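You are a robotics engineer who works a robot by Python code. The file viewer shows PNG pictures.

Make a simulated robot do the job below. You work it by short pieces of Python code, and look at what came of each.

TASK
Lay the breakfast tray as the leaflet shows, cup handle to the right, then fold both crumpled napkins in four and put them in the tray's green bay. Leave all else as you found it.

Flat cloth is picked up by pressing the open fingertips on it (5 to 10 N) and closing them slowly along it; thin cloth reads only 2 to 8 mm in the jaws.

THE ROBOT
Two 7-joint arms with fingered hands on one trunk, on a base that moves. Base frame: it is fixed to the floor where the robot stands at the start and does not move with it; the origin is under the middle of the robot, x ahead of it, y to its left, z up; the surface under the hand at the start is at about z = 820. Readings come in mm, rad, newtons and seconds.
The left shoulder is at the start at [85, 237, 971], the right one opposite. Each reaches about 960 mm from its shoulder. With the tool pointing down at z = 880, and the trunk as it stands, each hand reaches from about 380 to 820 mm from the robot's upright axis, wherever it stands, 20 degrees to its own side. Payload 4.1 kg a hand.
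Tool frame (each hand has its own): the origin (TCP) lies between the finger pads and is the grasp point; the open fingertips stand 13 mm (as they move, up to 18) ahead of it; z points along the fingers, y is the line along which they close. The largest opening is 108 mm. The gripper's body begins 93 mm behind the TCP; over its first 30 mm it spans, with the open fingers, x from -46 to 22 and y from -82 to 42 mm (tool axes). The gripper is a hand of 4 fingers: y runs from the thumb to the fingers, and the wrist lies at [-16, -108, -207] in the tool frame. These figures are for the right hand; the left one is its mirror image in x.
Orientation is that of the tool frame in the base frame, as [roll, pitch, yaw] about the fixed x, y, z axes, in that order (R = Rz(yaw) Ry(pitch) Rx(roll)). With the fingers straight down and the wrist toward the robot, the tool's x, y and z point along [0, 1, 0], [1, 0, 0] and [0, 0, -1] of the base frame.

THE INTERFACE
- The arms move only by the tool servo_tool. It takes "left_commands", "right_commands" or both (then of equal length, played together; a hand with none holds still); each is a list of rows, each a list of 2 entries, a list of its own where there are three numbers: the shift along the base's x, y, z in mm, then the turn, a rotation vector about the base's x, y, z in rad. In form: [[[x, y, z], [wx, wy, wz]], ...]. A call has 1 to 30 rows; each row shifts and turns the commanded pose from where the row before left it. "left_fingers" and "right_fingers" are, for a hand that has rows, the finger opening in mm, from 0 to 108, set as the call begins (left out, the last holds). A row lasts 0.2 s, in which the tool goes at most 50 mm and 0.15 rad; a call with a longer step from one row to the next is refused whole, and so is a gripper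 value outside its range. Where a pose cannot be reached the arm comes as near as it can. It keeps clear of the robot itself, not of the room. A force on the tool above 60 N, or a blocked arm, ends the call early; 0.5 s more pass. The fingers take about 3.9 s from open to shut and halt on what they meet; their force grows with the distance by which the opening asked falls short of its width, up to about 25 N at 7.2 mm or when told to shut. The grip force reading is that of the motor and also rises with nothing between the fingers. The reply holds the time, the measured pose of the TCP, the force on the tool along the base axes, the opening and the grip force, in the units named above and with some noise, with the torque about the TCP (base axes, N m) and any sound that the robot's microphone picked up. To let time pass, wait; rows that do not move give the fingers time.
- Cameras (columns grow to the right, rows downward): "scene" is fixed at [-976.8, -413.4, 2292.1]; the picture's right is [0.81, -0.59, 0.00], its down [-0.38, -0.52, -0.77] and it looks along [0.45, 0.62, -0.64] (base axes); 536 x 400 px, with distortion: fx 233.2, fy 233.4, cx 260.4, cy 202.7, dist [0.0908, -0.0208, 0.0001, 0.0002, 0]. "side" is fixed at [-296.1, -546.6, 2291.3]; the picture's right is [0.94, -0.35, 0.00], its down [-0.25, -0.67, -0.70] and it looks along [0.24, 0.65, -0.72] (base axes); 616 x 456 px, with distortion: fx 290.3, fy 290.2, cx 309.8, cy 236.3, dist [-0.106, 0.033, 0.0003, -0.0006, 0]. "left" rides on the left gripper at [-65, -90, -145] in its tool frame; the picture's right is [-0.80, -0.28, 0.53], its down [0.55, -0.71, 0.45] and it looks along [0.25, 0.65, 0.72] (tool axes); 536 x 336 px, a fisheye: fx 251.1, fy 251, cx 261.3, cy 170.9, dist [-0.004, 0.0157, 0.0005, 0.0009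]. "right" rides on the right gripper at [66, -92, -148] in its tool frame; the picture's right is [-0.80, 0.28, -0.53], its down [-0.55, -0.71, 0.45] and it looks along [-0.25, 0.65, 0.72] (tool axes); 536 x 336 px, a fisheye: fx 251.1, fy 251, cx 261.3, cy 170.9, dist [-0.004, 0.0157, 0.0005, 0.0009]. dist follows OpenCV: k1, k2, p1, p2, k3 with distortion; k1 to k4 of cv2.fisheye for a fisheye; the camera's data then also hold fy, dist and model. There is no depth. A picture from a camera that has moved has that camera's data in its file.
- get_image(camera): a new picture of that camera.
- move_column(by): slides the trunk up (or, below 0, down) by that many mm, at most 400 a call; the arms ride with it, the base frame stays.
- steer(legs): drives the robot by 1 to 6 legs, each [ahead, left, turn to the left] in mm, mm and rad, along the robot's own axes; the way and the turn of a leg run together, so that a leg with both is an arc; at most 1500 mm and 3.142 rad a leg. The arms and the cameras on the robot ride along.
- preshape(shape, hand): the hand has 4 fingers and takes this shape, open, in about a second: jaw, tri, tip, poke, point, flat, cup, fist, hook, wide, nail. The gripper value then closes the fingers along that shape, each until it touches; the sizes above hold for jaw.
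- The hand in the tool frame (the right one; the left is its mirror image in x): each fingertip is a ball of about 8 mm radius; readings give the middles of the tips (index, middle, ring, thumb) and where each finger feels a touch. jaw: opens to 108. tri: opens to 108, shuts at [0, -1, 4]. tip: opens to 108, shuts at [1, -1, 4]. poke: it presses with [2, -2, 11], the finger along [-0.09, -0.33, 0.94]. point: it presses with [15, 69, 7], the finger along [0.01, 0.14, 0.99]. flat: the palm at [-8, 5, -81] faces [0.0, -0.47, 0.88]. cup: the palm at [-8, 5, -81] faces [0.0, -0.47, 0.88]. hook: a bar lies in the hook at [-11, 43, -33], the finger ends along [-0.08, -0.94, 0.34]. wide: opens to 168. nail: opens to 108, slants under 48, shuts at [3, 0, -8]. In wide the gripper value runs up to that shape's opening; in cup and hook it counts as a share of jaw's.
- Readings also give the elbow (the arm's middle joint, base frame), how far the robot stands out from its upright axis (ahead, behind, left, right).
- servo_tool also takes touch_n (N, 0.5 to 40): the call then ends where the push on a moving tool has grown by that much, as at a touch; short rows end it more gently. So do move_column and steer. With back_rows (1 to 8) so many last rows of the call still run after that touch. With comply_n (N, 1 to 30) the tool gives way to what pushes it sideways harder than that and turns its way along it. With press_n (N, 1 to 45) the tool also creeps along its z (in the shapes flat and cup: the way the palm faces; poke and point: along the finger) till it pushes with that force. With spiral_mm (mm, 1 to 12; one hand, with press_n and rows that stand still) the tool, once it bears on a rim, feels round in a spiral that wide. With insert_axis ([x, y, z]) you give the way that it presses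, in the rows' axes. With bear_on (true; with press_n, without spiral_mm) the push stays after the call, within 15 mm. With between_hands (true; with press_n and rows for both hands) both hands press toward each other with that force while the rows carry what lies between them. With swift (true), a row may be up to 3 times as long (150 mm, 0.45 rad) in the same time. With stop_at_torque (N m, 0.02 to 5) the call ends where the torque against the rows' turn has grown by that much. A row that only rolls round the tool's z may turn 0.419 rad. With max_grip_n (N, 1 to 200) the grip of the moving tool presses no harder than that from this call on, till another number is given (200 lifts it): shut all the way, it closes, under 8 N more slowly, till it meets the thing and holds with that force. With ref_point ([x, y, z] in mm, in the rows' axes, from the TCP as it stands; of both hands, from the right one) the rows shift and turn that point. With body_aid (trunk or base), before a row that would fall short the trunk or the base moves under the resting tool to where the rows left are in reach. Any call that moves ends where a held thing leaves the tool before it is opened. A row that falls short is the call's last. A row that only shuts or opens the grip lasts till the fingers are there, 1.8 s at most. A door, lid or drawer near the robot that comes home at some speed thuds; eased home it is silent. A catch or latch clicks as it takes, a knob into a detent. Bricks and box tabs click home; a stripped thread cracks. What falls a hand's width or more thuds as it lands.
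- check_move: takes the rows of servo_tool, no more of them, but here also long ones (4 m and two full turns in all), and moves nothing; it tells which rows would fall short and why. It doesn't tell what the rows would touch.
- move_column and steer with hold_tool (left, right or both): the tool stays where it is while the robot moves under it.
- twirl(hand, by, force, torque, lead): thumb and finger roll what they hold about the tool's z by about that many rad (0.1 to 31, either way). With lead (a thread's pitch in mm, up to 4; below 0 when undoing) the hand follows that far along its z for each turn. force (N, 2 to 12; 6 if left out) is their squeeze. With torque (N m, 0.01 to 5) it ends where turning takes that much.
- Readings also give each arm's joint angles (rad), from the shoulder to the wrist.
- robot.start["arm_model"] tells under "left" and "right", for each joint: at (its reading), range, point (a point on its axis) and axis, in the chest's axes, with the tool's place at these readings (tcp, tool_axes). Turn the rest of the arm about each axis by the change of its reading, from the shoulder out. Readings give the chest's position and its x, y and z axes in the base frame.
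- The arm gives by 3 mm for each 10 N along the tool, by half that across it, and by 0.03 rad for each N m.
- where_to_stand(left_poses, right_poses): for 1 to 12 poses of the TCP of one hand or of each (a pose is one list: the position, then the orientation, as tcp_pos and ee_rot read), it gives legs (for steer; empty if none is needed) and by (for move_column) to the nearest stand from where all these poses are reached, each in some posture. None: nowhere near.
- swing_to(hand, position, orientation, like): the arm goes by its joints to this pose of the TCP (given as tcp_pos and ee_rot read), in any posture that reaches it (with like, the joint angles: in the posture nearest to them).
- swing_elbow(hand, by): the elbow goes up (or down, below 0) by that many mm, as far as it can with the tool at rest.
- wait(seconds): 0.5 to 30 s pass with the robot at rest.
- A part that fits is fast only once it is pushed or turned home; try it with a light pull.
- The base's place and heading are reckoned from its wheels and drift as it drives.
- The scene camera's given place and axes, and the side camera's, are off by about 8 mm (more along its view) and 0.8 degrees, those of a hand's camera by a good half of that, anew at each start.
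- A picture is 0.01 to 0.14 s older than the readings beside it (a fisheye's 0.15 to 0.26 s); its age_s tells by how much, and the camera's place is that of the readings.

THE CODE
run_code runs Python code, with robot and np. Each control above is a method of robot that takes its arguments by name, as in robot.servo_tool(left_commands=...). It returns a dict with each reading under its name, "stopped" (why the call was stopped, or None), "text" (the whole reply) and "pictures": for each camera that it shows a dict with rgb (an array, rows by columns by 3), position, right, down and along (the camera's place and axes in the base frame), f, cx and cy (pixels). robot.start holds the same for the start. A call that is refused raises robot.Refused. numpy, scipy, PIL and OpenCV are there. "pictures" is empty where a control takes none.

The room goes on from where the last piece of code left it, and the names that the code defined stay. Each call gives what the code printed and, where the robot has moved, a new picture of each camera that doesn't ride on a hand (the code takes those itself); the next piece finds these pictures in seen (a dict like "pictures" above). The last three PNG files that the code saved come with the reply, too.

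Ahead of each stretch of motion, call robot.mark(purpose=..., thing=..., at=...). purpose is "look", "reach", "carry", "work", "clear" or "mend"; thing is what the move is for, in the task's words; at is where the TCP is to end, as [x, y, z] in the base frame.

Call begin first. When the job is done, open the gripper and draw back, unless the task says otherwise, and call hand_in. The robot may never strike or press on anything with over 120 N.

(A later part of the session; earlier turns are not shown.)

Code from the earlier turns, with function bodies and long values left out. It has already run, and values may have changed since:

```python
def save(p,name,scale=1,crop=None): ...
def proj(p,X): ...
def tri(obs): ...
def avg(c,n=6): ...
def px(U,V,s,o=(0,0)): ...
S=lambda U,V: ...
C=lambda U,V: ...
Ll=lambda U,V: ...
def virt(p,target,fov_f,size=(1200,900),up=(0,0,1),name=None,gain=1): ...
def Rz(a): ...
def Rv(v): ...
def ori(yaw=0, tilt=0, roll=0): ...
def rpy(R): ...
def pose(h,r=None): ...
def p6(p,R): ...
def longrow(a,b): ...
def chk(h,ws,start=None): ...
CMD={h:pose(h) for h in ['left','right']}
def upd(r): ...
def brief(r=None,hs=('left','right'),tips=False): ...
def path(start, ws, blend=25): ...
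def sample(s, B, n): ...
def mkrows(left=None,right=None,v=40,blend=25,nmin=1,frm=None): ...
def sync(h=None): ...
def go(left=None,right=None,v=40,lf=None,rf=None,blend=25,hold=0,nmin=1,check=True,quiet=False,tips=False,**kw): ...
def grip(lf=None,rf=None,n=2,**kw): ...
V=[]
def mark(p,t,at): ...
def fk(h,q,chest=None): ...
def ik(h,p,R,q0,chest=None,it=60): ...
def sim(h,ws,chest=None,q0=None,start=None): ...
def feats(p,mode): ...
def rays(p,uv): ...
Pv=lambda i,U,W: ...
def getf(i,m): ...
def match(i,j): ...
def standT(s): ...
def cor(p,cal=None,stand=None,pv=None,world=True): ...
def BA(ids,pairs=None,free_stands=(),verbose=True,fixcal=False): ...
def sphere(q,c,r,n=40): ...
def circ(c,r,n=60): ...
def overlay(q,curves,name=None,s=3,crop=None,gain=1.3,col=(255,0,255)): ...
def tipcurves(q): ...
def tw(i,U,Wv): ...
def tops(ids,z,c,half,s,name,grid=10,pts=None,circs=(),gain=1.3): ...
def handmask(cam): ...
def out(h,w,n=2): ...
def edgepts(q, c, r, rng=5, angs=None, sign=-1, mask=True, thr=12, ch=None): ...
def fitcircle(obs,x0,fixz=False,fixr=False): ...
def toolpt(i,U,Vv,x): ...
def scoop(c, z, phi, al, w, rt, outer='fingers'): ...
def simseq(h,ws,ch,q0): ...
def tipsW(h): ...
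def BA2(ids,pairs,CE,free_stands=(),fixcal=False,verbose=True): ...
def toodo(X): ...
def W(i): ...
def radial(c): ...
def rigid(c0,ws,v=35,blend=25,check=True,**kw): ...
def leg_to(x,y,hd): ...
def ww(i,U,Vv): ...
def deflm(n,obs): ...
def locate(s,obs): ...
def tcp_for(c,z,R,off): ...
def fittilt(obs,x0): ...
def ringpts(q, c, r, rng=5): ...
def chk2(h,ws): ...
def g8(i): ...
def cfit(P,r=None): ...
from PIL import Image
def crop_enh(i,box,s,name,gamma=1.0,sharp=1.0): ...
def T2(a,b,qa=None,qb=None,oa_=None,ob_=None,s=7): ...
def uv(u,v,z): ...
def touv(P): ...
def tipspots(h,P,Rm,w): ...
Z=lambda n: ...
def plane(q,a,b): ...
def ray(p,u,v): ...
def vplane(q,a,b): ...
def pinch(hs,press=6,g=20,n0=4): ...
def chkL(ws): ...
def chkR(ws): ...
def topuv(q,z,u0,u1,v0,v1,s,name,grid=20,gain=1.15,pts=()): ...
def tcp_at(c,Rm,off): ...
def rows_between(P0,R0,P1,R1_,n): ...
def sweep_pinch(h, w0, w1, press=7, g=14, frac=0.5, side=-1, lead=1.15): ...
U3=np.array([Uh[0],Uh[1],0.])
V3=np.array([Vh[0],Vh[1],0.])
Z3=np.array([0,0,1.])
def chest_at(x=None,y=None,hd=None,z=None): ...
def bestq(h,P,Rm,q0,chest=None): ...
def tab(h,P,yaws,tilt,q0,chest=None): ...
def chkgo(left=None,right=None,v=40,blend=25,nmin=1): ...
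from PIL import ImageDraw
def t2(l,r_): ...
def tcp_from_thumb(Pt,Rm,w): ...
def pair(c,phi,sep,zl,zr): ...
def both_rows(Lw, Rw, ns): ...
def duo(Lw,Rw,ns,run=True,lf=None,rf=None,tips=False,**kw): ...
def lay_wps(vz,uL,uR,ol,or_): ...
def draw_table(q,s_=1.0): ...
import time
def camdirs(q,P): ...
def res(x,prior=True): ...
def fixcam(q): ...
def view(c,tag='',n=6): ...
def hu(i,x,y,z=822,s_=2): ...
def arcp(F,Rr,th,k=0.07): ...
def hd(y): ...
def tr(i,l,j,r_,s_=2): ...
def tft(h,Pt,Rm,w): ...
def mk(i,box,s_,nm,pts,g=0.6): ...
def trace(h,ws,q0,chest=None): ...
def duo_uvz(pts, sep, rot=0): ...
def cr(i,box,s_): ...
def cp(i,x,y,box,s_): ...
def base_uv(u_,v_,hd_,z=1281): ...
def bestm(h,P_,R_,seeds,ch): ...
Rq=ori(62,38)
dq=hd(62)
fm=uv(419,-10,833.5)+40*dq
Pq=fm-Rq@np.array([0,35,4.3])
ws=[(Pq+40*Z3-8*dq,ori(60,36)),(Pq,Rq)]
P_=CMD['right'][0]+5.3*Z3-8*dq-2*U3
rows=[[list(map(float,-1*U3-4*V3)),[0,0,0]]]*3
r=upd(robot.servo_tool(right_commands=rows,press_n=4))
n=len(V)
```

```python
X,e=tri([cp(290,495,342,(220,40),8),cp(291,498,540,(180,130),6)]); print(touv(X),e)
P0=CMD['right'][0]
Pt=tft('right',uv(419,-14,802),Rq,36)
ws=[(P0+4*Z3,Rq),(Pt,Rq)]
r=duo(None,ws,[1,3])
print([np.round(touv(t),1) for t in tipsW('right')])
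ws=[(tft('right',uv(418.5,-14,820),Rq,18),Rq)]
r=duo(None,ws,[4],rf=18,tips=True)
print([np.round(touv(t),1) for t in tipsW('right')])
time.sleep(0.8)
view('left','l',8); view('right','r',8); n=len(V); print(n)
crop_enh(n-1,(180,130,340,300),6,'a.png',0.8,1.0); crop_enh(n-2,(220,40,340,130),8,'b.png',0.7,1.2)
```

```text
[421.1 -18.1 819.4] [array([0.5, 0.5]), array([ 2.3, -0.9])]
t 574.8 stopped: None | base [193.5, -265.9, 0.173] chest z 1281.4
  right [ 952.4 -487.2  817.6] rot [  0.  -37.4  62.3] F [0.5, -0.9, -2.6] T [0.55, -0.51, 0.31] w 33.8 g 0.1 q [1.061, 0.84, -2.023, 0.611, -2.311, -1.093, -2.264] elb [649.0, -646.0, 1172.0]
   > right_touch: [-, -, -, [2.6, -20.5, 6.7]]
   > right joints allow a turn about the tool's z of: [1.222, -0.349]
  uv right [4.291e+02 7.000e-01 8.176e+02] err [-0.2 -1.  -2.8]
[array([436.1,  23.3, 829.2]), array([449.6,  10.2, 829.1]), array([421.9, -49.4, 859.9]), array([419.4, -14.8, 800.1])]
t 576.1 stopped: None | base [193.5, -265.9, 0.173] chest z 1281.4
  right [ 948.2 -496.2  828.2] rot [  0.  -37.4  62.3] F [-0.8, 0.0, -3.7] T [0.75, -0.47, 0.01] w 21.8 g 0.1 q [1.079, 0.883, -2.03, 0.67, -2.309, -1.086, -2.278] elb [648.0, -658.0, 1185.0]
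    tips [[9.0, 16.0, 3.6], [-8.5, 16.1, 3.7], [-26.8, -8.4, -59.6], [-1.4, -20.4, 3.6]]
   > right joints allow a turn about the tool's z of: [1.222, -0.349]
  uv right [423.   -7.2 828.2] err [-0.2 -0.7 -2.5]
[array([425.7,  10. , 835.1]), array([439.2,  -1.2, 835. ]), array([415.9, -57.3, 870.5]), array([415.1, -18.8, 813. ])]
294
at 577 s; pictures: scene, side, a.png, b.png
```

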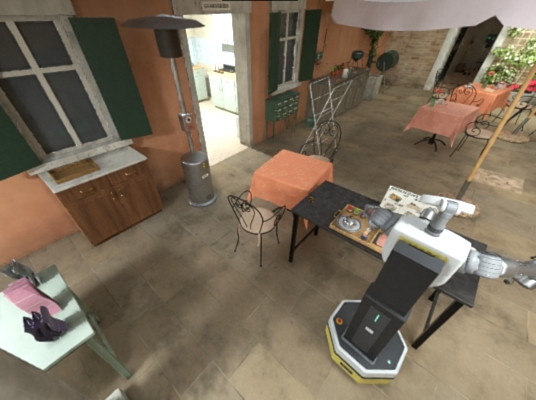

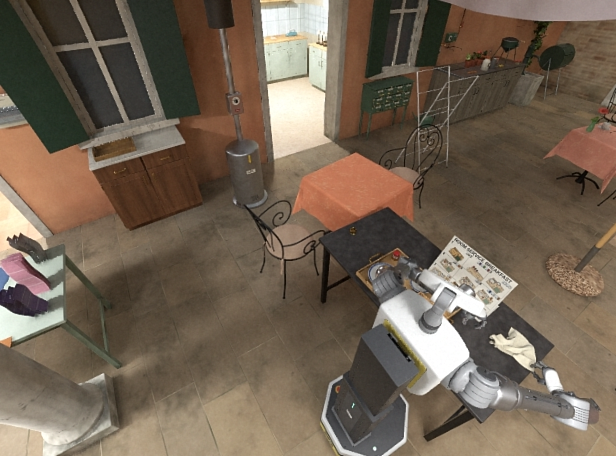

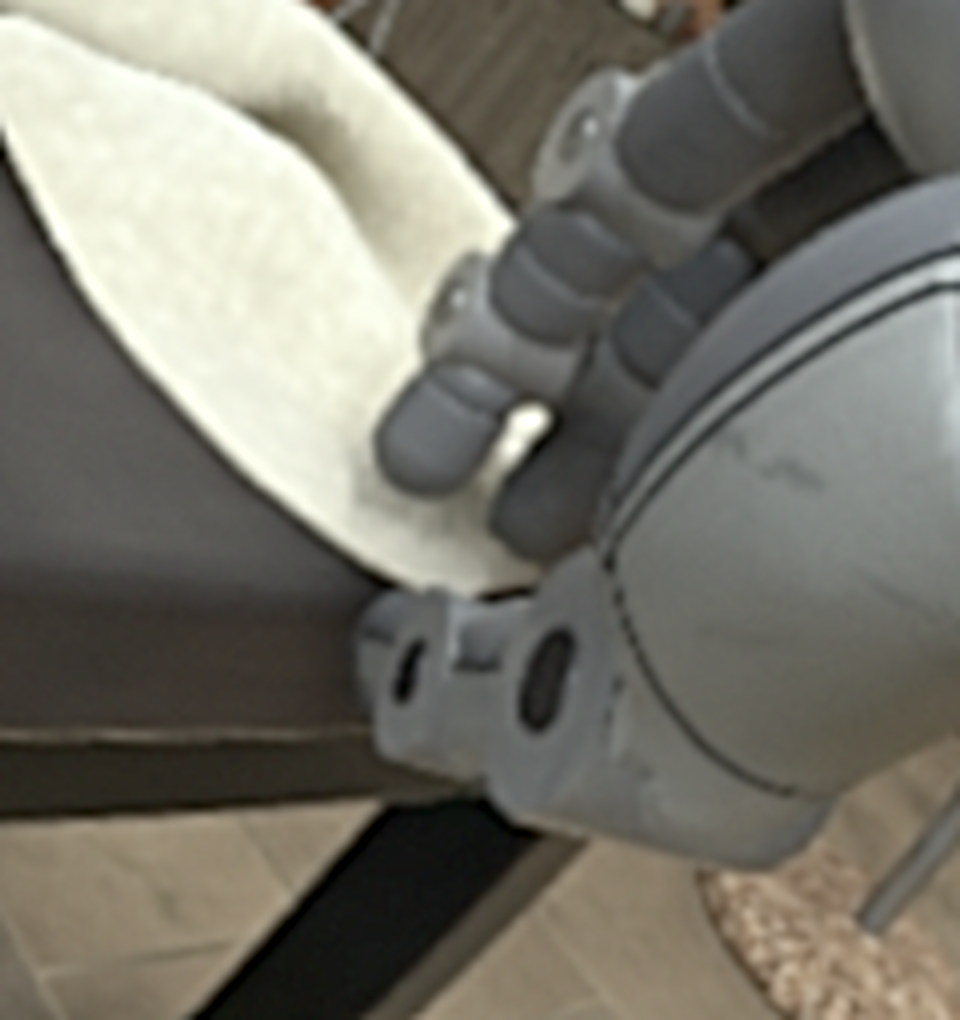

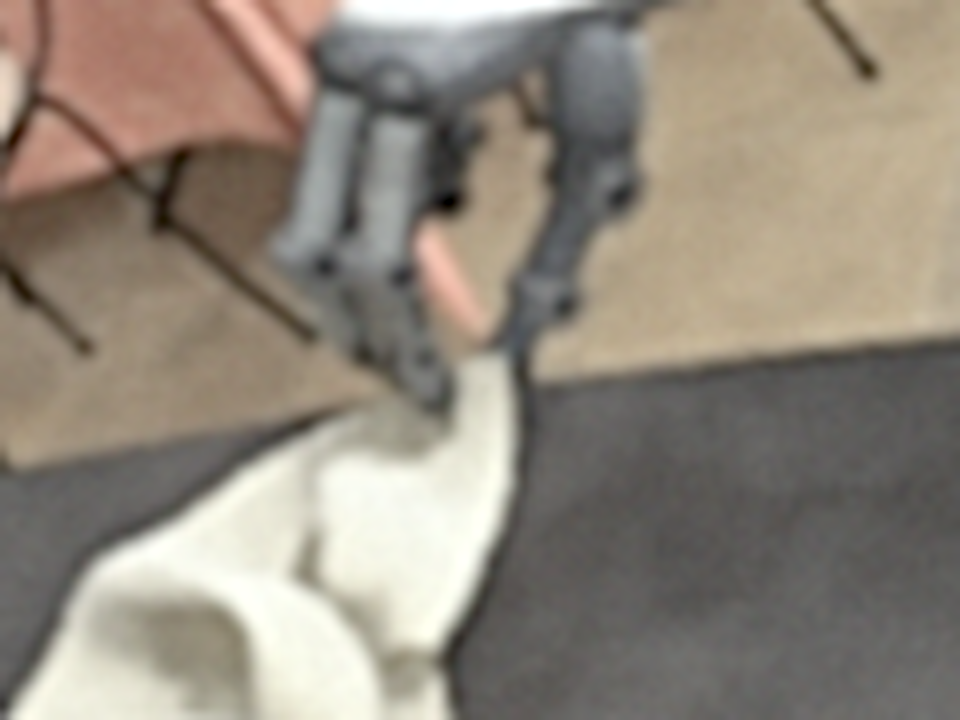

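```python
sync('right')
fm=uv(433,22,831)
Pq=fm-Rq@np.array([0,35,4.3])
mark('work','cream napkin',Pq)
r=duo(None,[(Pq+8*Z3-3*dq,Rq),(Pq,Rq)],[4,2],rf=54)
r=upd(robot.servo_tool(right_commands=Z(2),press_n=4)); print([np.round(touv(t),1) for t in tipsW('right')], r['right_force'])
rows=[[list(map(float,-4.5*V3)),[0,0,0]]]*4
r=upd(robot.servo_tool(right_commands=rows,press_n=4)); brief(r,['right'],True); sync('right')
print([np.round(touv(t),1) for t in tipsW('right')])
time.sleep(0.8)
view('left','l',8); view('right','r',8); n=len(V); print(n)
crop_enh(n-1,(180,130,340,300),6,'a.png',0.8,1.0); crop_enh(n-2,(220,40,340,130),8,'b.png',0.7,1.2)
```

```text
t 578.2 stopped: None | base [193.5, -265.9, 0.173] chest z 1281.5
  right [ 937.9 -492.5  812.8] rot [  0.1 -37.9  61.8] F [-0.3, -0.6, -2.1] T [0.51, -0.54, 0.19] w 50.4 g 0.1 q [1.045, 0.876, -2.012, 0.677, -2.293, -1.082, -2.314] elb [643.0, -659.0, 1174.0]
   > right joints allow a turn about the tool's z of: [2.793, -0.349]
  uv right [413.8  -1.4 812.8] err [ 0.4 -0.3 -0. ]
[array([427.5,  29.8, 826.8]), array([441.4,  17.5, 828.9]), array([407.3, -49.5, 851.8]), array([400.2, -20.7, 785.5])] [-1.1, -1.1, -1.2]
t 580.3 stopped: None | base [193.5, -265.9, 0.173] chest z 1281.5
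  right [ 944.6 -503.8  808.2] rot [  0.1 -38.4  61.9] F [-1.8, 1.4, 3.2] T [0.56, -0.54, 0.11] w 55.6 g 0.0 q [1.012, 0.833, -2.0, 0.55, -2.313, -1.145, -2.26] elb [642.0, -649.0, 1157.0]
    tips [[10.4, 35.7, 4.1], [-8.7, 37.6, 4.8], [-26.8, -8.4, -59.6], [-3.6, -36.8, 3.2]]
   > right joints allow a turn about the tool's z of: [1.222, -0.175]
[array([429.8,  16.1, 827.2]), array([445.6,   5.2, 827.8]), array([410. , -64.5, 849.6]), array([403.2, -36.6, 782.8])]
296
at 581 s; pictures: scene, side, a.png, b.png
```

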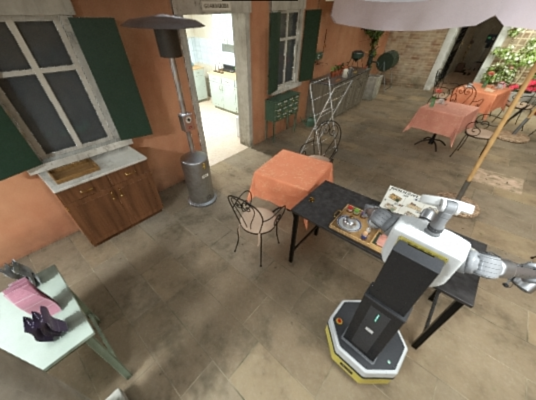

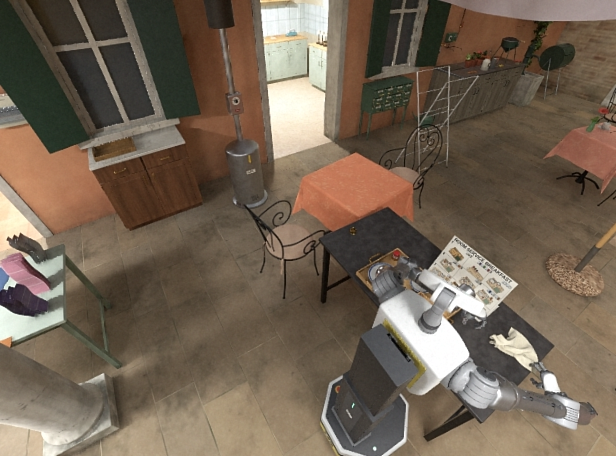

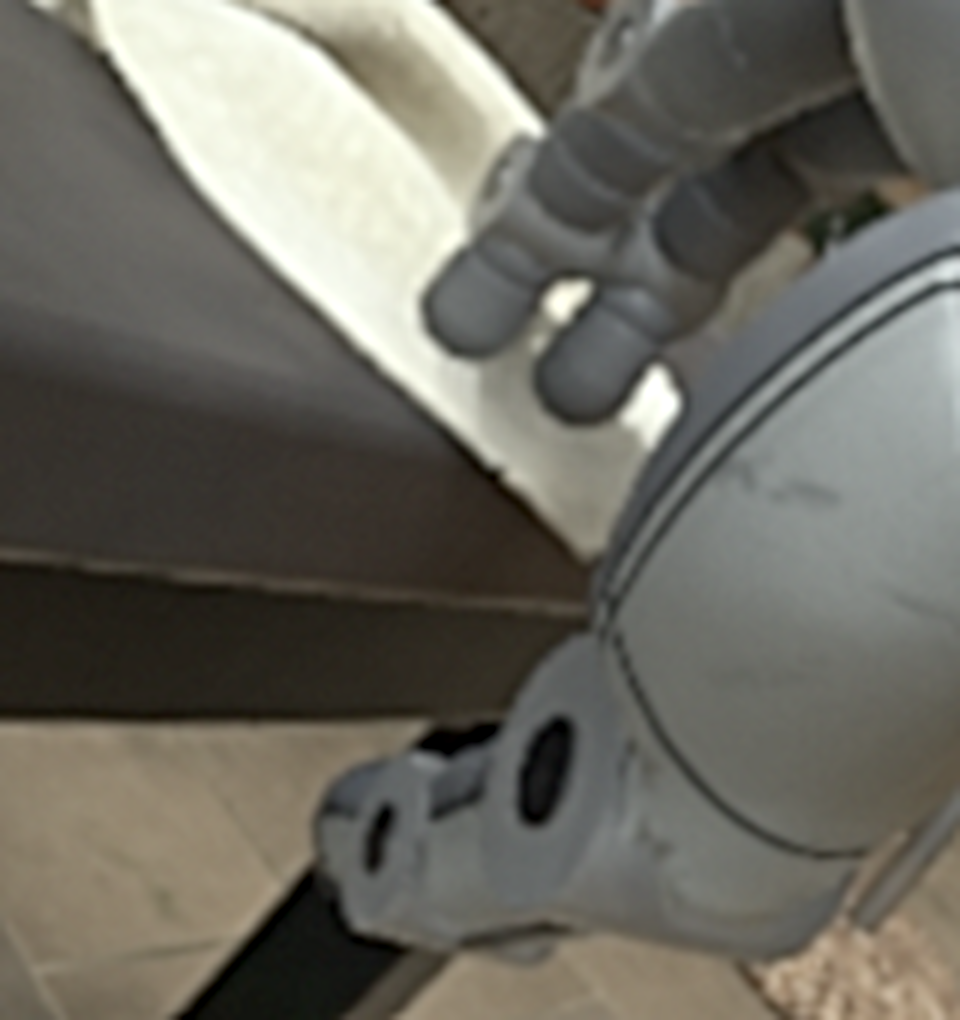

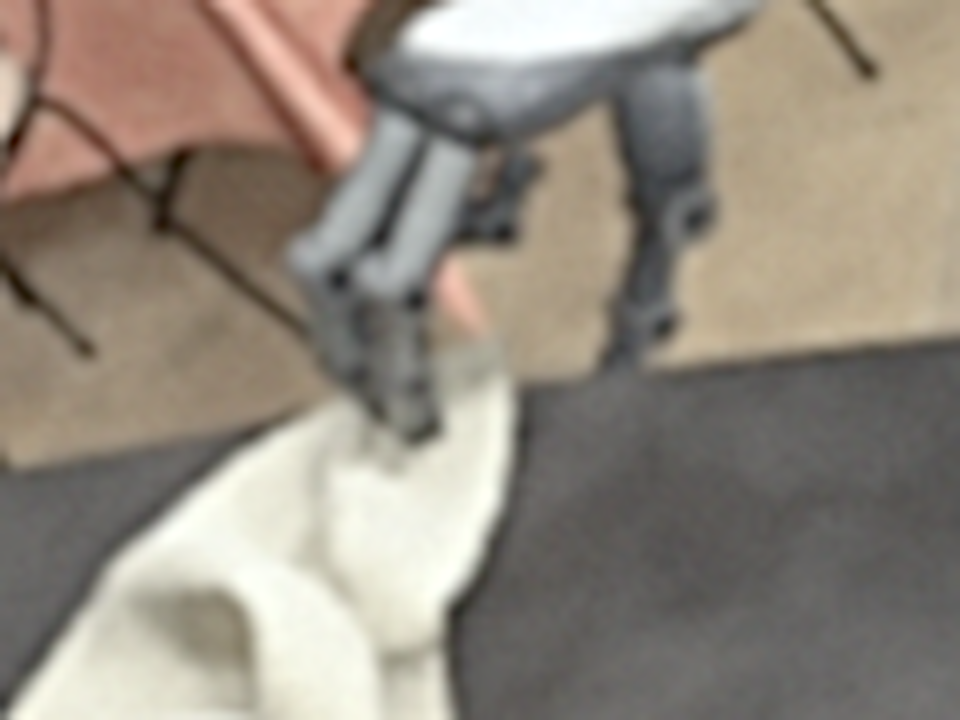

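```python
X,e=tri([cp(294,495,340,(220,40),8),cp(295,604,578,(180,130),6)]); print(touv(X),e)
P0=CMD['right'][0]
ws=[(P0+10*Z3,Rq),(tft('right',uv(426,-19,795),Rq,54),Rq)]
r=duo(None,ws,[2,3])
print([np.round(touv(t),1) for t in tipsW('right')])
ws=[(tft('right',uv(425,-18,824),Rq,18),Rq)]
r=duo(None,ws,[6],rf=18,tips=True)
print([np.round(touv(t),1) for t in tipsW('right')])
time.sleep(0.8)
view('left','l',8); view('right','r',8); n=len(V); print(n)
crop_enh(n-1,(180,130,340,300),6,'a.png',0.8,1.0); crop_enh(n-2,(220,40,340,130),8,'b.png',0.7,1.2)
```

```text
[426.7 -24.8 815.2] [array([0.2, 0.2]), array([ 0.9, -0.3])]
t 582.0 stopped: None | base [193.5, -265.9, 0.173] chest z 1281.4
  right [ 962.9 -483.3  815.4] rot [ -0.  -37.6  62.1] F [-0.4, 0.6, -3.4] T [0.57, -0.28, 0.13] w 53.9 g 0.2 q [1.049, 0.799, -2.007, 0.532, -2.327, -1.108, -2.225] elb [651.0, -634.0, 1161.0]
   > right joints allow a turn about the tool's z of: [1.222, -0.175]
  uv right [440.1   2.2 815.4] err [-0.2 -0.4 -3.5]
[array([452.2,  30.7, 833. ]), array([467.2,  18.2, 834.4]), array([432.8, -47.9, 857.5]), array([425.5, -19.4, 792.3])]
t 583.7 stopped: None | base [193.5, -265.9, 0.173] chest z 1281.4
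  right [ 956.1 -498.8  831.6] rot [ -0.2 -37.6  62.1] F [-0.7, 1.3, -2.9] T [0.28, -0.55, 0.07] w 17.2 g 0.1 q [1.077, 0.873, -2.018, 0.634, -2.321, -1.094, -2.253] elb [649.0, -655.0, 1183.0]
    tips [[7.7, 13.9, 3.8], [-10.2, 14.0, 3.2], [-26.6, -7.8, -61.4], [0.8, -11.5, 2.3]]
   > right joints allow a turn about the tool's z of: [1.222, -0.349]
  uv right [430.2 -11.4 831.6] err [ 0.5 -0.8 -3.1]
[array([432.9,   3.7, 837.1]), array([446.4,  -8.1, 837.6]), array([422. , -61.8, 875.6]), array([424.6, -16.8, 822.8])]
298
at 584 s; pictures: scene, side, a.png, b.png
```

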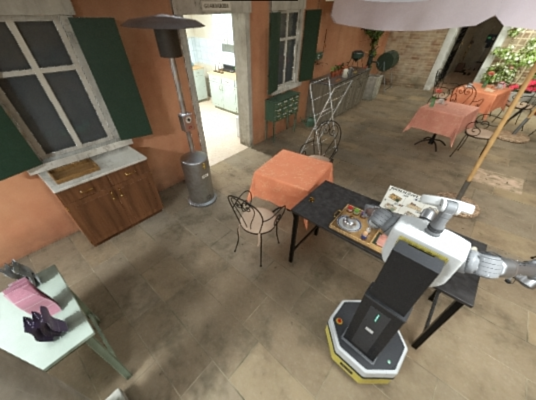

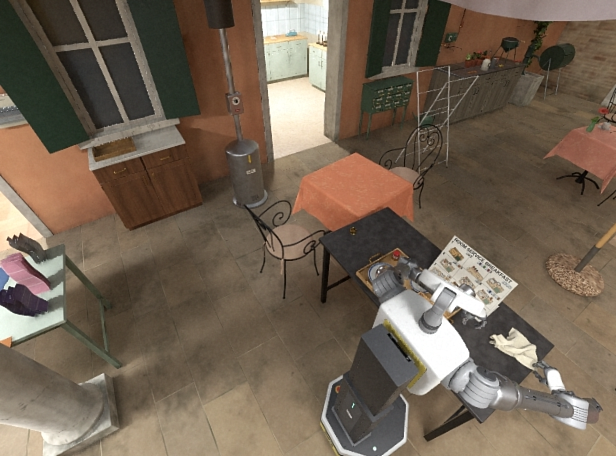

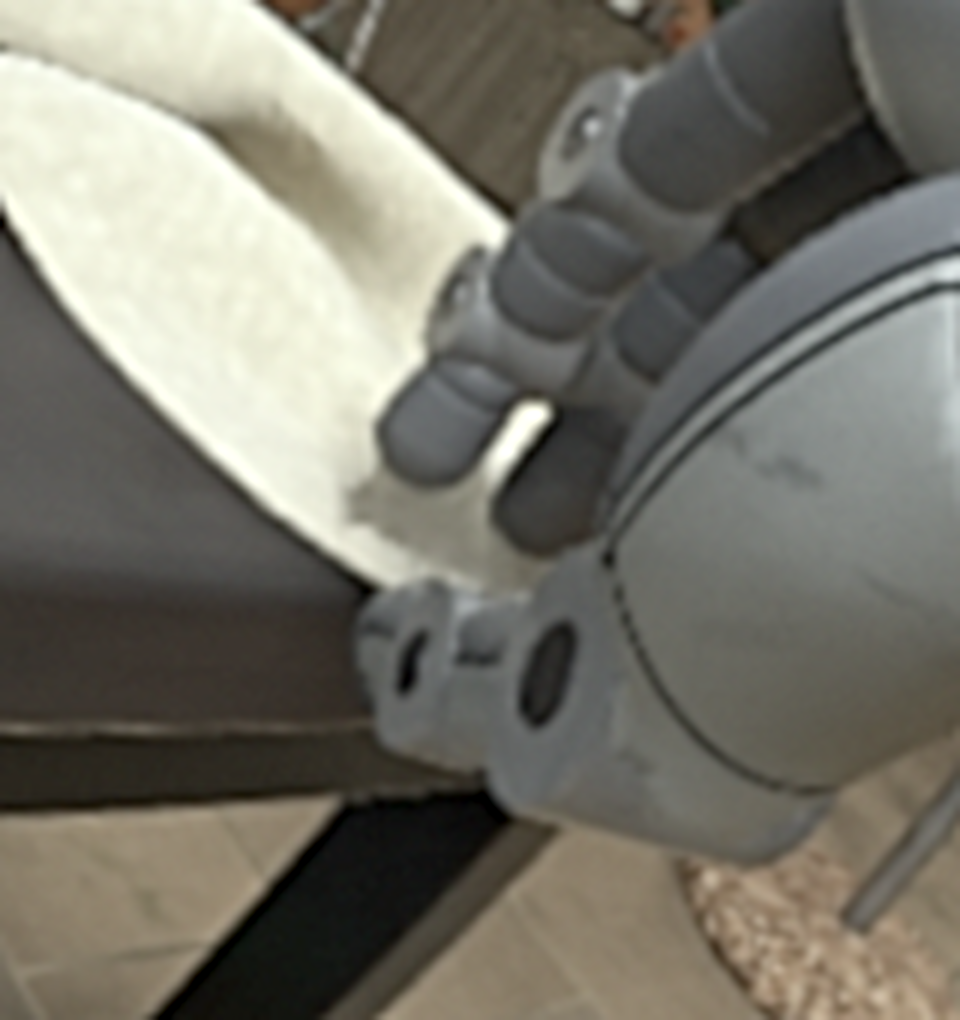

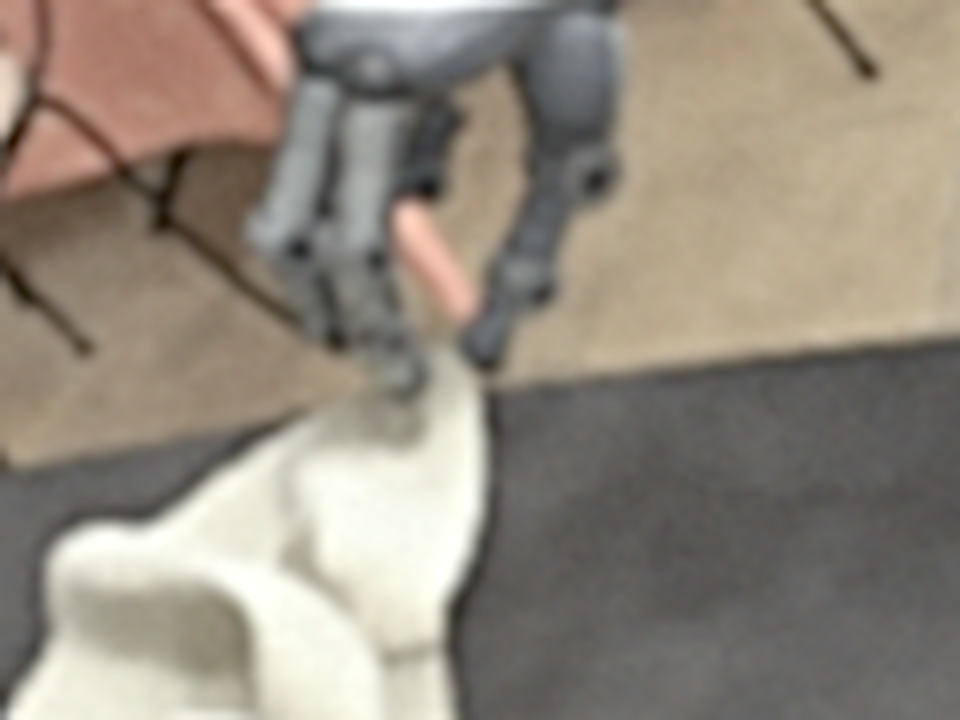

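```python
view('left','l',20); view('right','r',12); n=len(V); print(n)
crop_enh(n-2,(255,65,300,105),20,'b.png',1.0,2.0)
im=Image.open('b.png'); d=ImageDraw.Draw(im)
for t in [tipsW('right')[k] for k in (0,1,3)]:
    q_=(proj(V[n-2],t)-(255,65)+.5)*20; d.ellipse([q_[0]-5,q_[1]-5,q_[0]+5,q_[1]+5],outline='red')
im.save('b.png')
a_=topuv(V[n-2],821,380,500,-60,60,6,None,grid=10,gain=1.0); b_=topuv(V[n-1],821,380,500,-60,60,6,None,grid=10,gain=1.0)
Image.fromarray(np.hstack([a_,b_])).save('a.png')
```

```text
300
at 584 s; pictures: b.png, a.png
```

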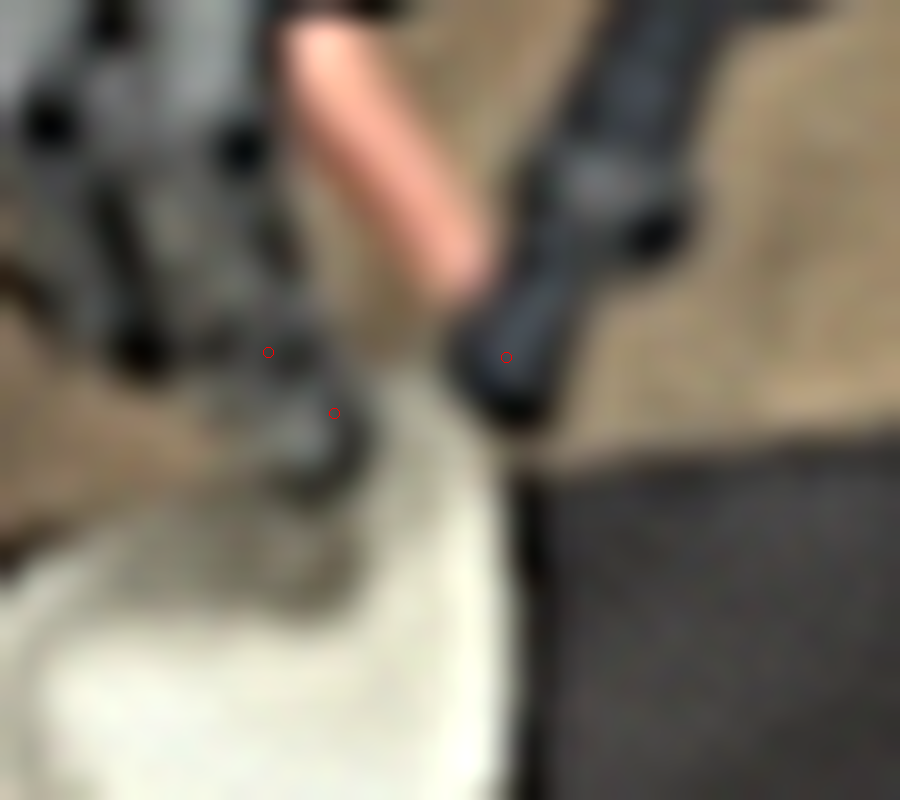

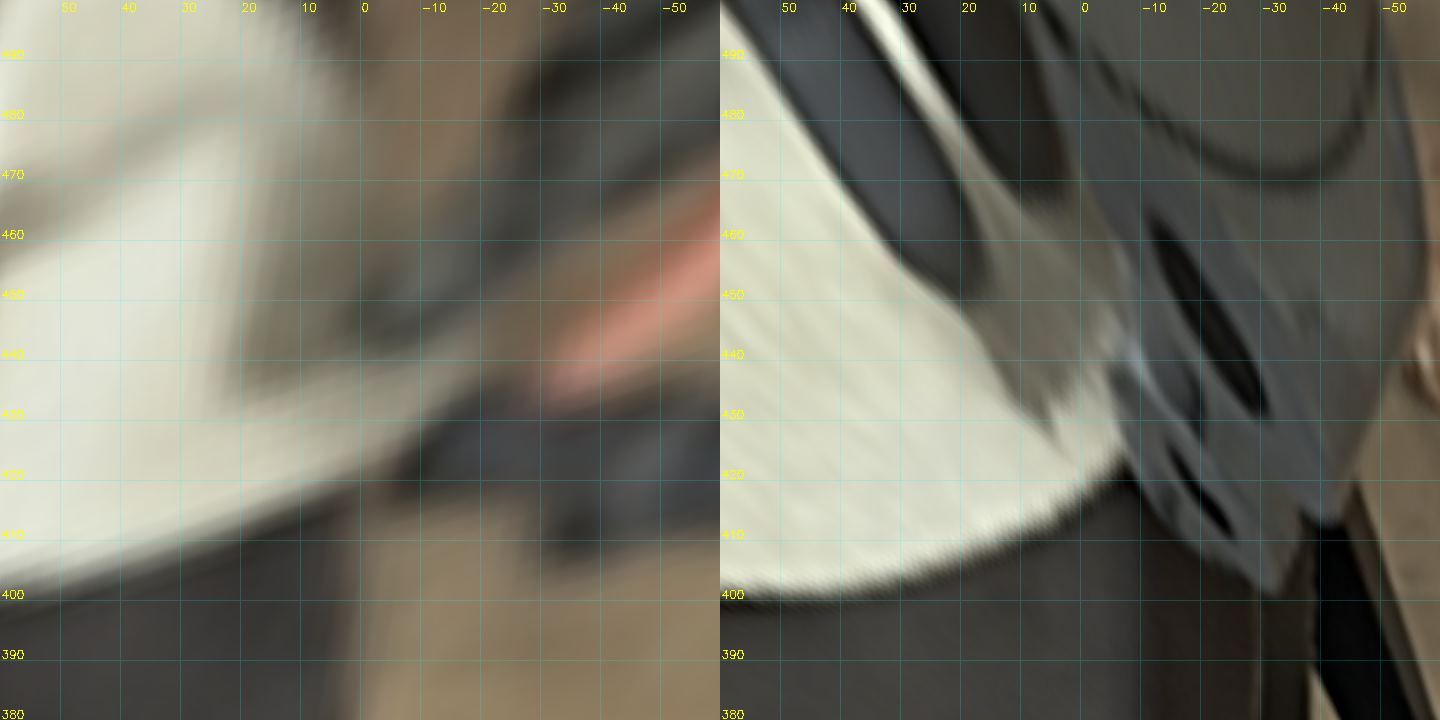

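```python
sync('right')
P0=CMD['right'][0]
ws=[(P0-8*Z3-3*dq,Rq),(tft('right',uv(426,-23,802),Rq,38),Rq),(tft('right',uv(437,-17,802),Rq,38),Rq)]
mark('mend','cream napkin',ws[-1][0])
r=duo(None,ws,[3,2,3],rf=38,tips=True)
print([np.round(touv(t),1) for t in tipsW('right')])
time.sleep(0.8)
view('left','l',12); view('right','r',8); n=len(V); print(n)
crop_enh(n-1,(180,130,340,300),6,'a.png',0.8,1.0); crop_enh(n-2,(240,55,320,115),12,'b.png',0.8,1.5)
```

```text
t 586.3 stopped: None | base [193.5, -265.9, 0.173] chest z 1281.4
  right [ 970.4 -484.7  821.3] rot [ -0.1 -38.2  62.1] F [-2.8, -0.7, -2.5] T [0.44, -0.58, -0.12] w 37.4 g 0.1 q [1.047, 0.785, -1.997, 0.487, -2.337, -1.129, -2.199] elb [652.0, -629.0, 1158.0]
    tips [[8.9, 27.0, 3.9], [-9.4, 27.6, 3.6], [-27.4, -7.5, -60.2], [-2.6, -26.7, 3.3]]
   > right joints allow a turn about the tool's z of: [1.222, -0.175]
  uv right [ 4.472e+02 -7.000e-01  8.213e+02] err [-0.7 -0.2  0.3]
[array([455.7,  23. , 834.9]), array([469.8,  11.4, 835.5]), array([440.1, -51.3, 864. ]), array([436.9, -16.9, 802.2])]
302
at 586 s; pictures: scene, side, a.png, b.png
```

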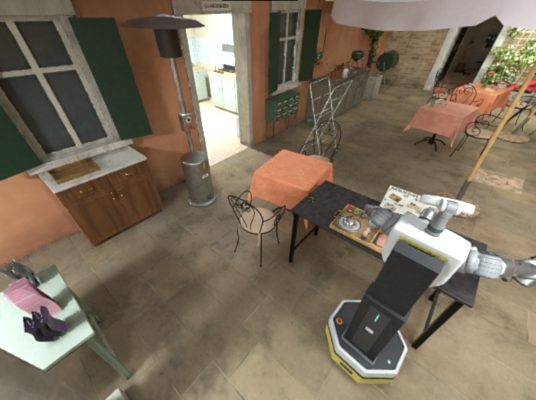

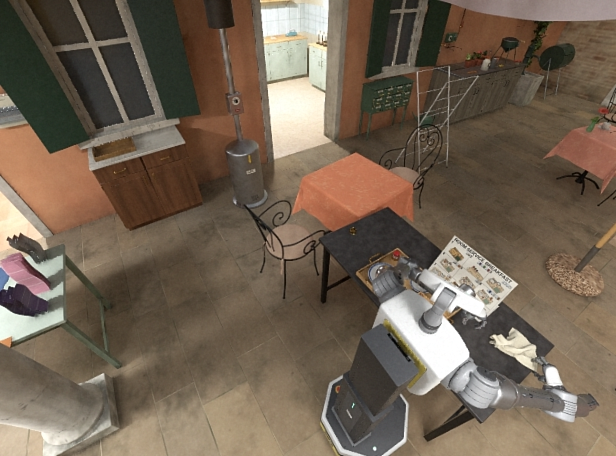

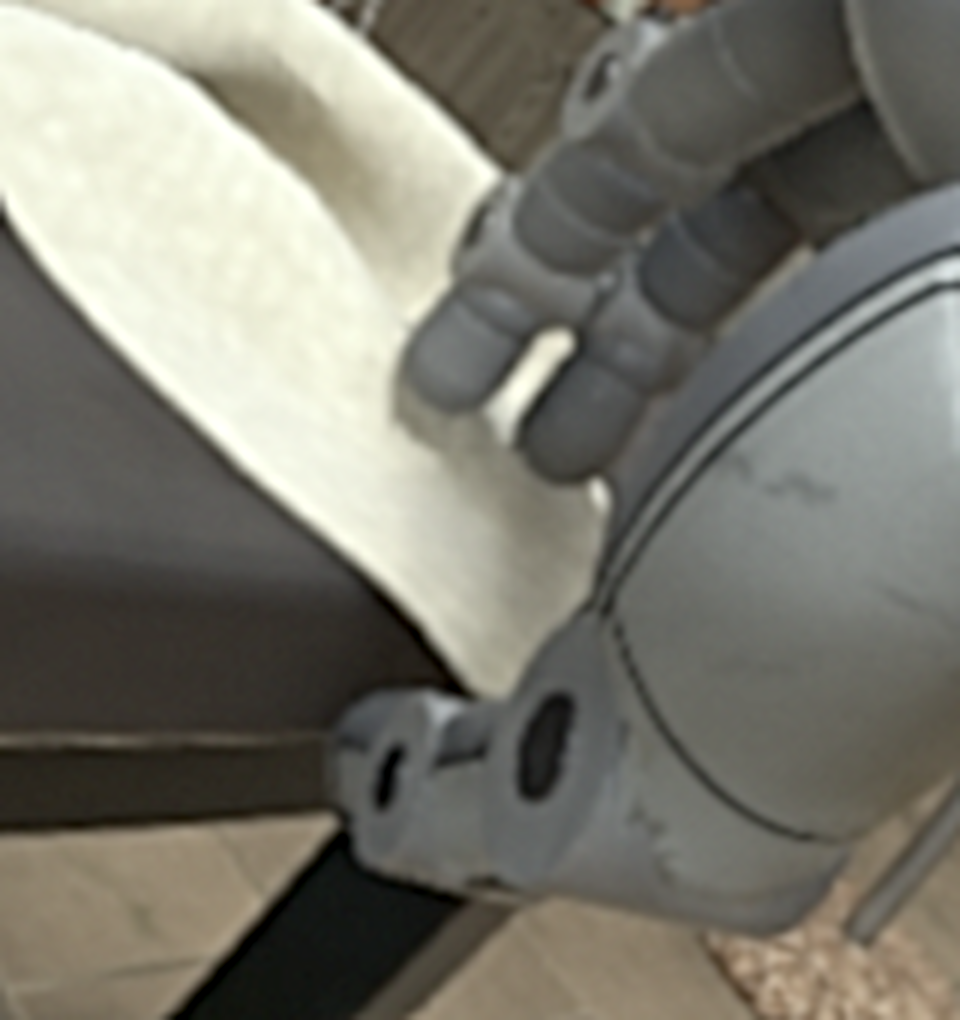

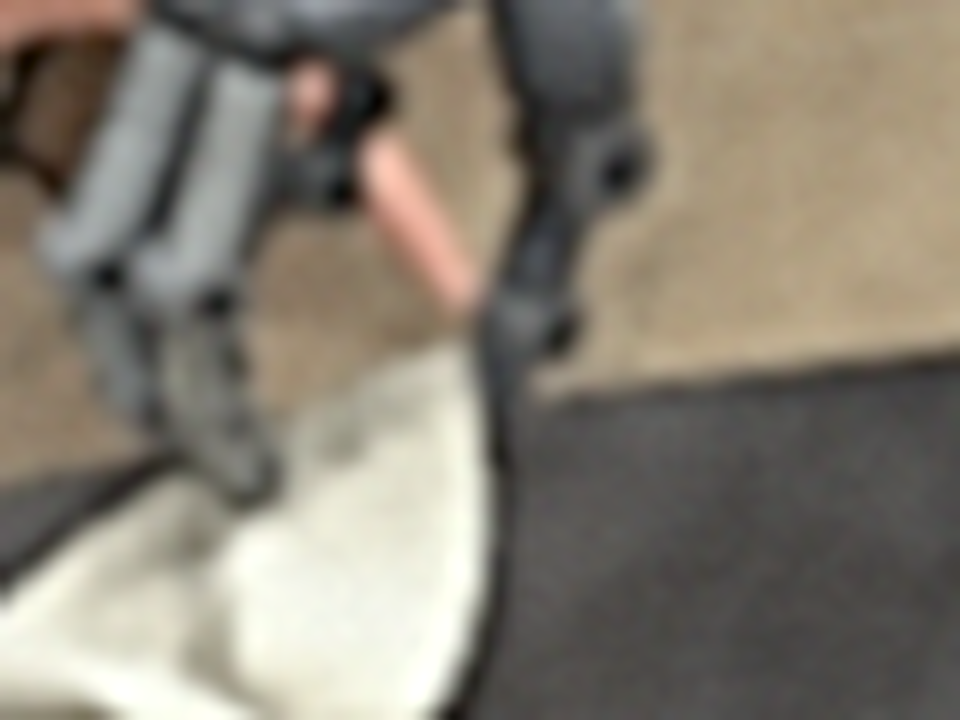

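```python
P0=CMD['right'][0]
ws=[(P0-7*dq-0.5*Z3,Rq),(P0-15*dq+7.5*Z3,Rq),(P0-15*dq+9*Z3,Rq)]
mark('work','cream napkin',ws[-1][0])
r=duo(None,ws,[3,4,3],rf=0,tips=True,max_grip_n=14)
print([np.round(touv(t),1) for t in tipsW('right')])
time.sleep(0.8)
view('left','l',12); view('right','r',8); n=len(V); print(n)
crop_enh(n-1,(180,130,340,300),6,'a.png',0.8,1.0); crop_enh(n-2,(240,55,320,115),12,'b.png',0.8,1.5)
```

```text
t 588.8 stopped: None | base [193.5, -265.9, 0.173] chest z 1281.5
  right [ 962.9 -498.   830.5] rot [ -0.2 -38.1  62.1] F [-0.8, -0.5, -1.3] T [0.4, -0.5, -0.03] w 0.0 g 6.0 q [1.061, 0.843, -2.005, 0.567, -2.332, -1.121, -2.225] elb [649.0, -647.0, 1173.0]
    tips [[11.0, 3.7, 4.3], [-8.7, 0.2, 4.8], [-27.6, -8.3, -63.6], [1.3, -9.1, 4.1]]
   > right joints allow a turn about the tool's z of: [1.222, -0.175]
  uv right [437.  -12.1 830.5] err [-1.1 -0.2  0.5]
[array([ 4.322e+02, -8.000e-01,  8.294e+02]), array([445.6, -15.4, 826.9]), array([428.3, -64.8, 875.5]), array([433. , -14.8, 821.7])]
304
at 589 s; pictures: scene, side, a.png, b.png
```

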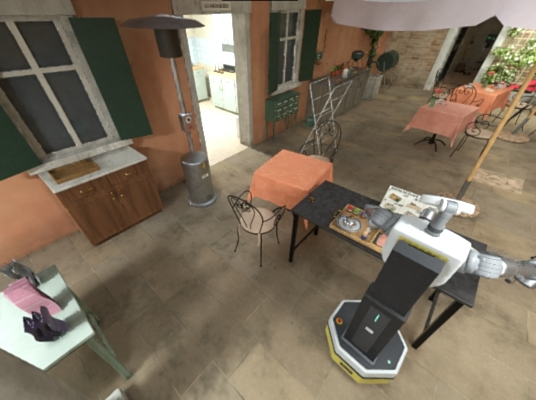

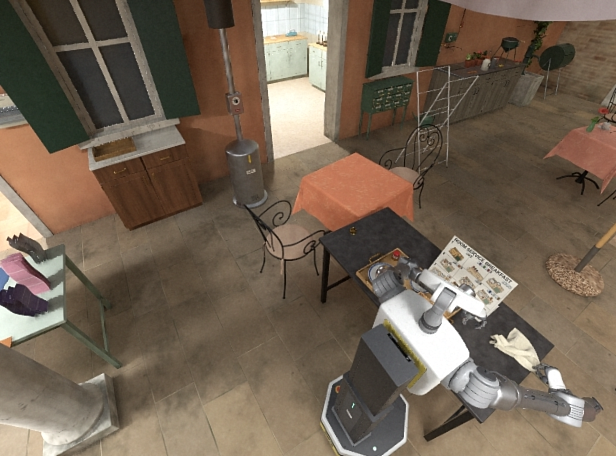

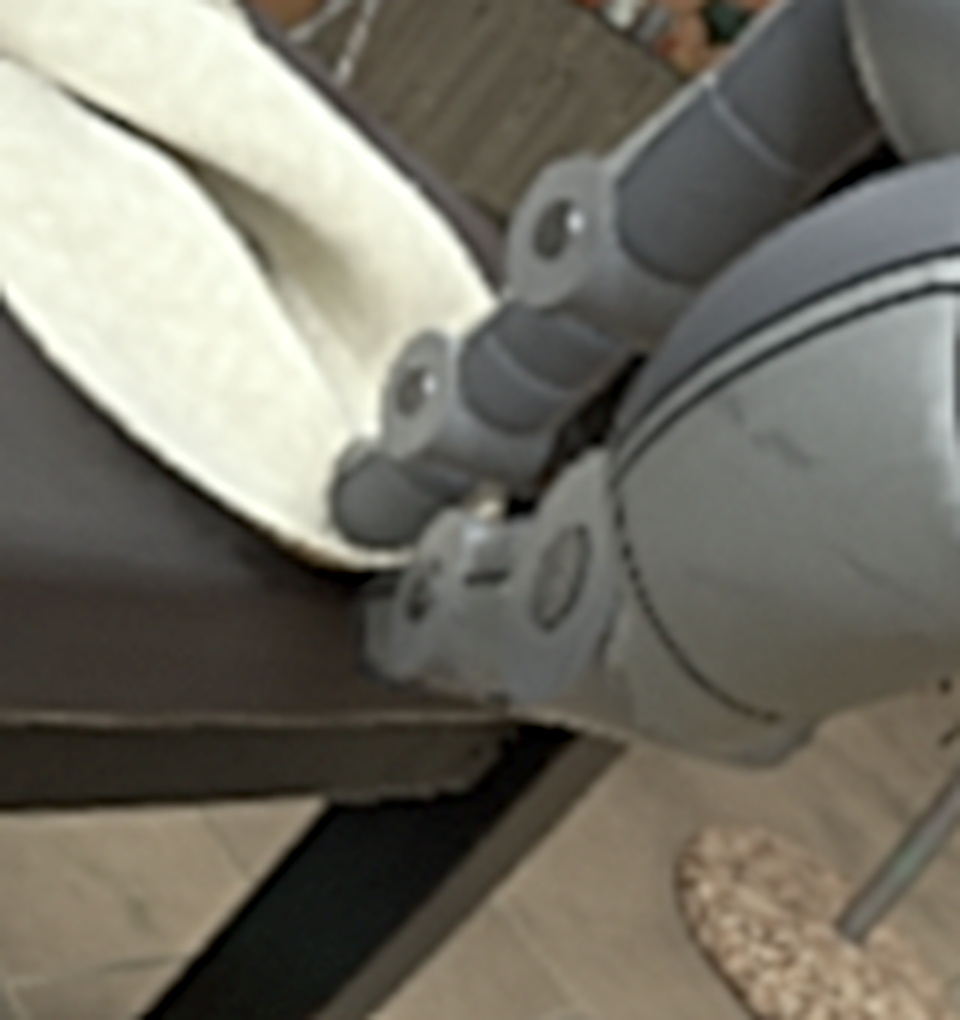

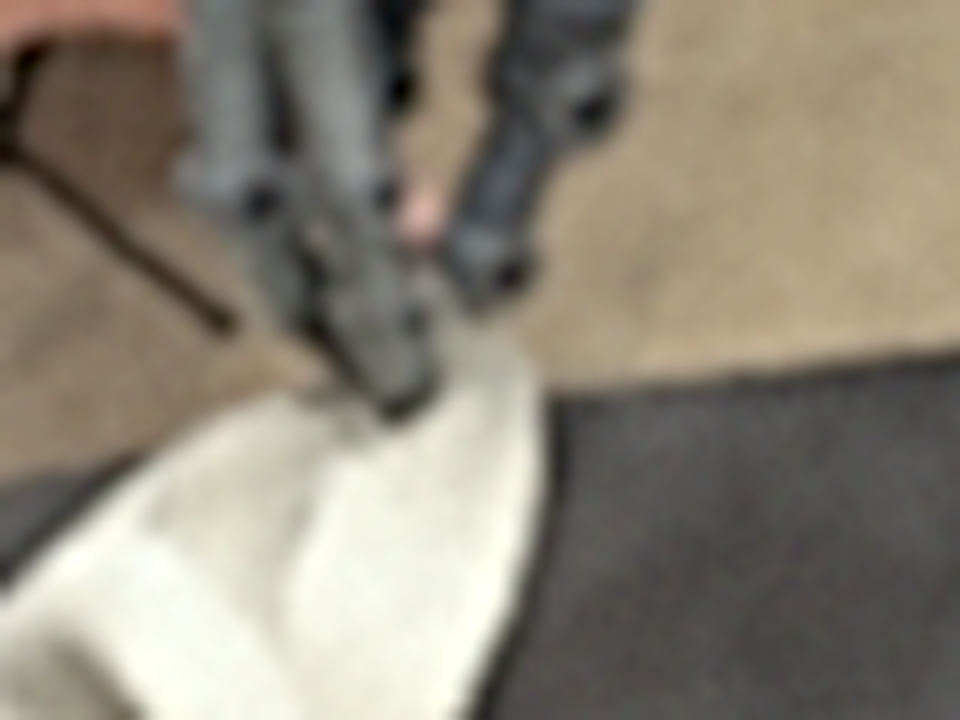

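```python
sync()
ws=[(uv(436,-8,862),ori(60,35)),(uv(430,30,960),ori(50,22)),(uv(400,85,1075),ori(38,8)),(uv(375,120,1160),ori(28,0))]
duo(None,ws,[3,4,4,4],run=False)
mark('carry','cream napkin',ws[-1][0])
r=duo(None,ws,[3,4,4,4],tips=True)
time.sleep(1.2)
view('left','l',6); view('right','r',5); view('side','s',5)
n=len(V); print(n)
save(V[n-3],'a.png',2); save(V[n-2],'b.png',2); crop_enh(n-1,(450,260,600,410),6,'c.png',0.9,1.0)
```

```text
n 15 {'right': (np.float64(38.2), np.float64(0.088))} sep None
right hand would fall short: row 11, 12, 13, 14, 15 (row 11: joint 3 at its end (1 is at the shoulder); short by 14.0 mm and 0.035 rad; another posture of the arm reaches the last pose; with body_aid the robot looks for a place from which the rows are in reach
n 15 {'right': (np.float64(38.2), np.float64(0.088))} sep None
right hand would fall short: row 11, 12, 13, 14, 15 (row 11: joint 3 at its end (1 is at the shoulder); short by 14.0 mm and 0.035 rad; another posture of the arm reaches the last pose; with body_aid the robot looks for a place from which the rows are in reach
Traceback (most recent call last):
  File "code240", line 5, in <module>
    r=duo(None,ws,[3,4,4,4],tips=True)
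  File "code176", line 29, in duo
    if run: raise RuntimeError('short')
            ^^^^^^^^^^^^^^^^^^^^^^^^^^^
RuntimeError: short
at 589 s; pictures: scene, side
```

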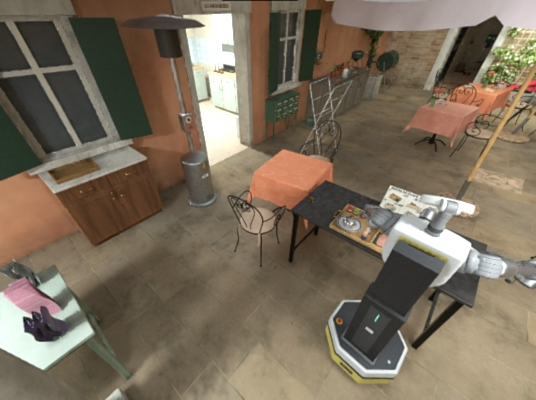

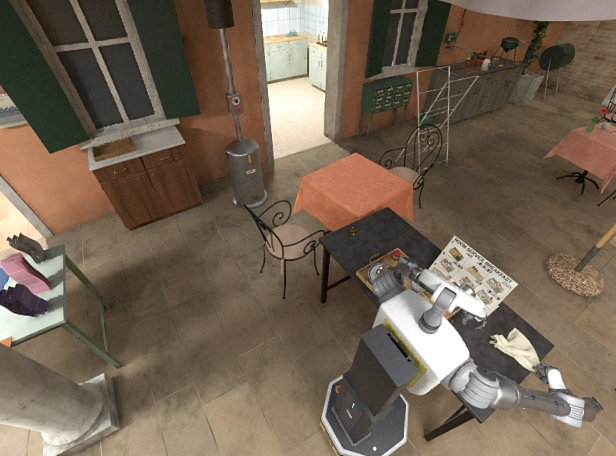

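```python
brief()
def W_(u_,v_,z_,y_,t_,r_=0): return (uv(u_,v_,z_),ori(y_,t_,r_))
cands={
 'a':([W_(436,-8,862,60,35),W_(430,30,960,55,30),W_(400,85,1075,50,25),W_(375,120,1160,48,20)],[3,5,6,5]),
 'b':([W_(436,-8,862,60,38),W_(430,30,960,58,38),W_(400,85,1075,55,38),W_(375,120,1160,52,38)],[3,5,6,5]),
 'c':([W_(436,-8,862,60,35),W_(430,30,960,50,30),W_(400,85,1075,35,25),W_(375,120,1160,25,20)],[3,5,6,5]),
 'd':([W_(436,-8,862,60,35),W_(430,30,960,45,35),W_(400,85,1075,25,35),W_(375,120,1160,10,35)],[3,5,6,5]),
}
for k,(w_,n_) in cands.items():
    print(k); duo(None,w_,n_,run=False)
```

```text
t 588.8 stopped: None | base [193.5, -265.9, 0.173] chest z 1281.5
  left [ 671.9 -212.9 1005.1] rot [ -0.1  -0.2 -34.9] F [0.1, 3.0, 1.6] T [-0.29, 0.17, -0.22] w 37.9 g 0.0 q [0.834, 0.538, -1.058, 2.356, 0.579, -1.546, 0.878] elb [506.0, 165.0, 1075.0]
  right [ 962.9 -498.   830.5] rot [ -0.2 -38.1  62.1] F [-0.8, -0.5, -1.3] T [0.4, -0.5, -0.03] w 0.0 g 6.0 q [1.061, 0.843, -2.005, 0.567, -2.332, -1.121, -2.225] elb [649.0, -647.0, 1173.0]
   > right joints allow a turn about the tool's z of: [1.222, -0.175]
a
n 19 {'right': (np.float64(25.3), np.float64(0.026))} sep None
every row is in reach
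b
n 19 {'right': (np.float64(25.3), np.float64(0.013))} sep None
every row is in reach
c
n 19 {'right': (np.float64(25.3), np.float64(0.049))} sep None
every row is in reach
d
n 19 {'right': (np.float64(25.3), np.float64(0.062))} sep None
every row is in reach
at 589 s; pictures: scene, side
```

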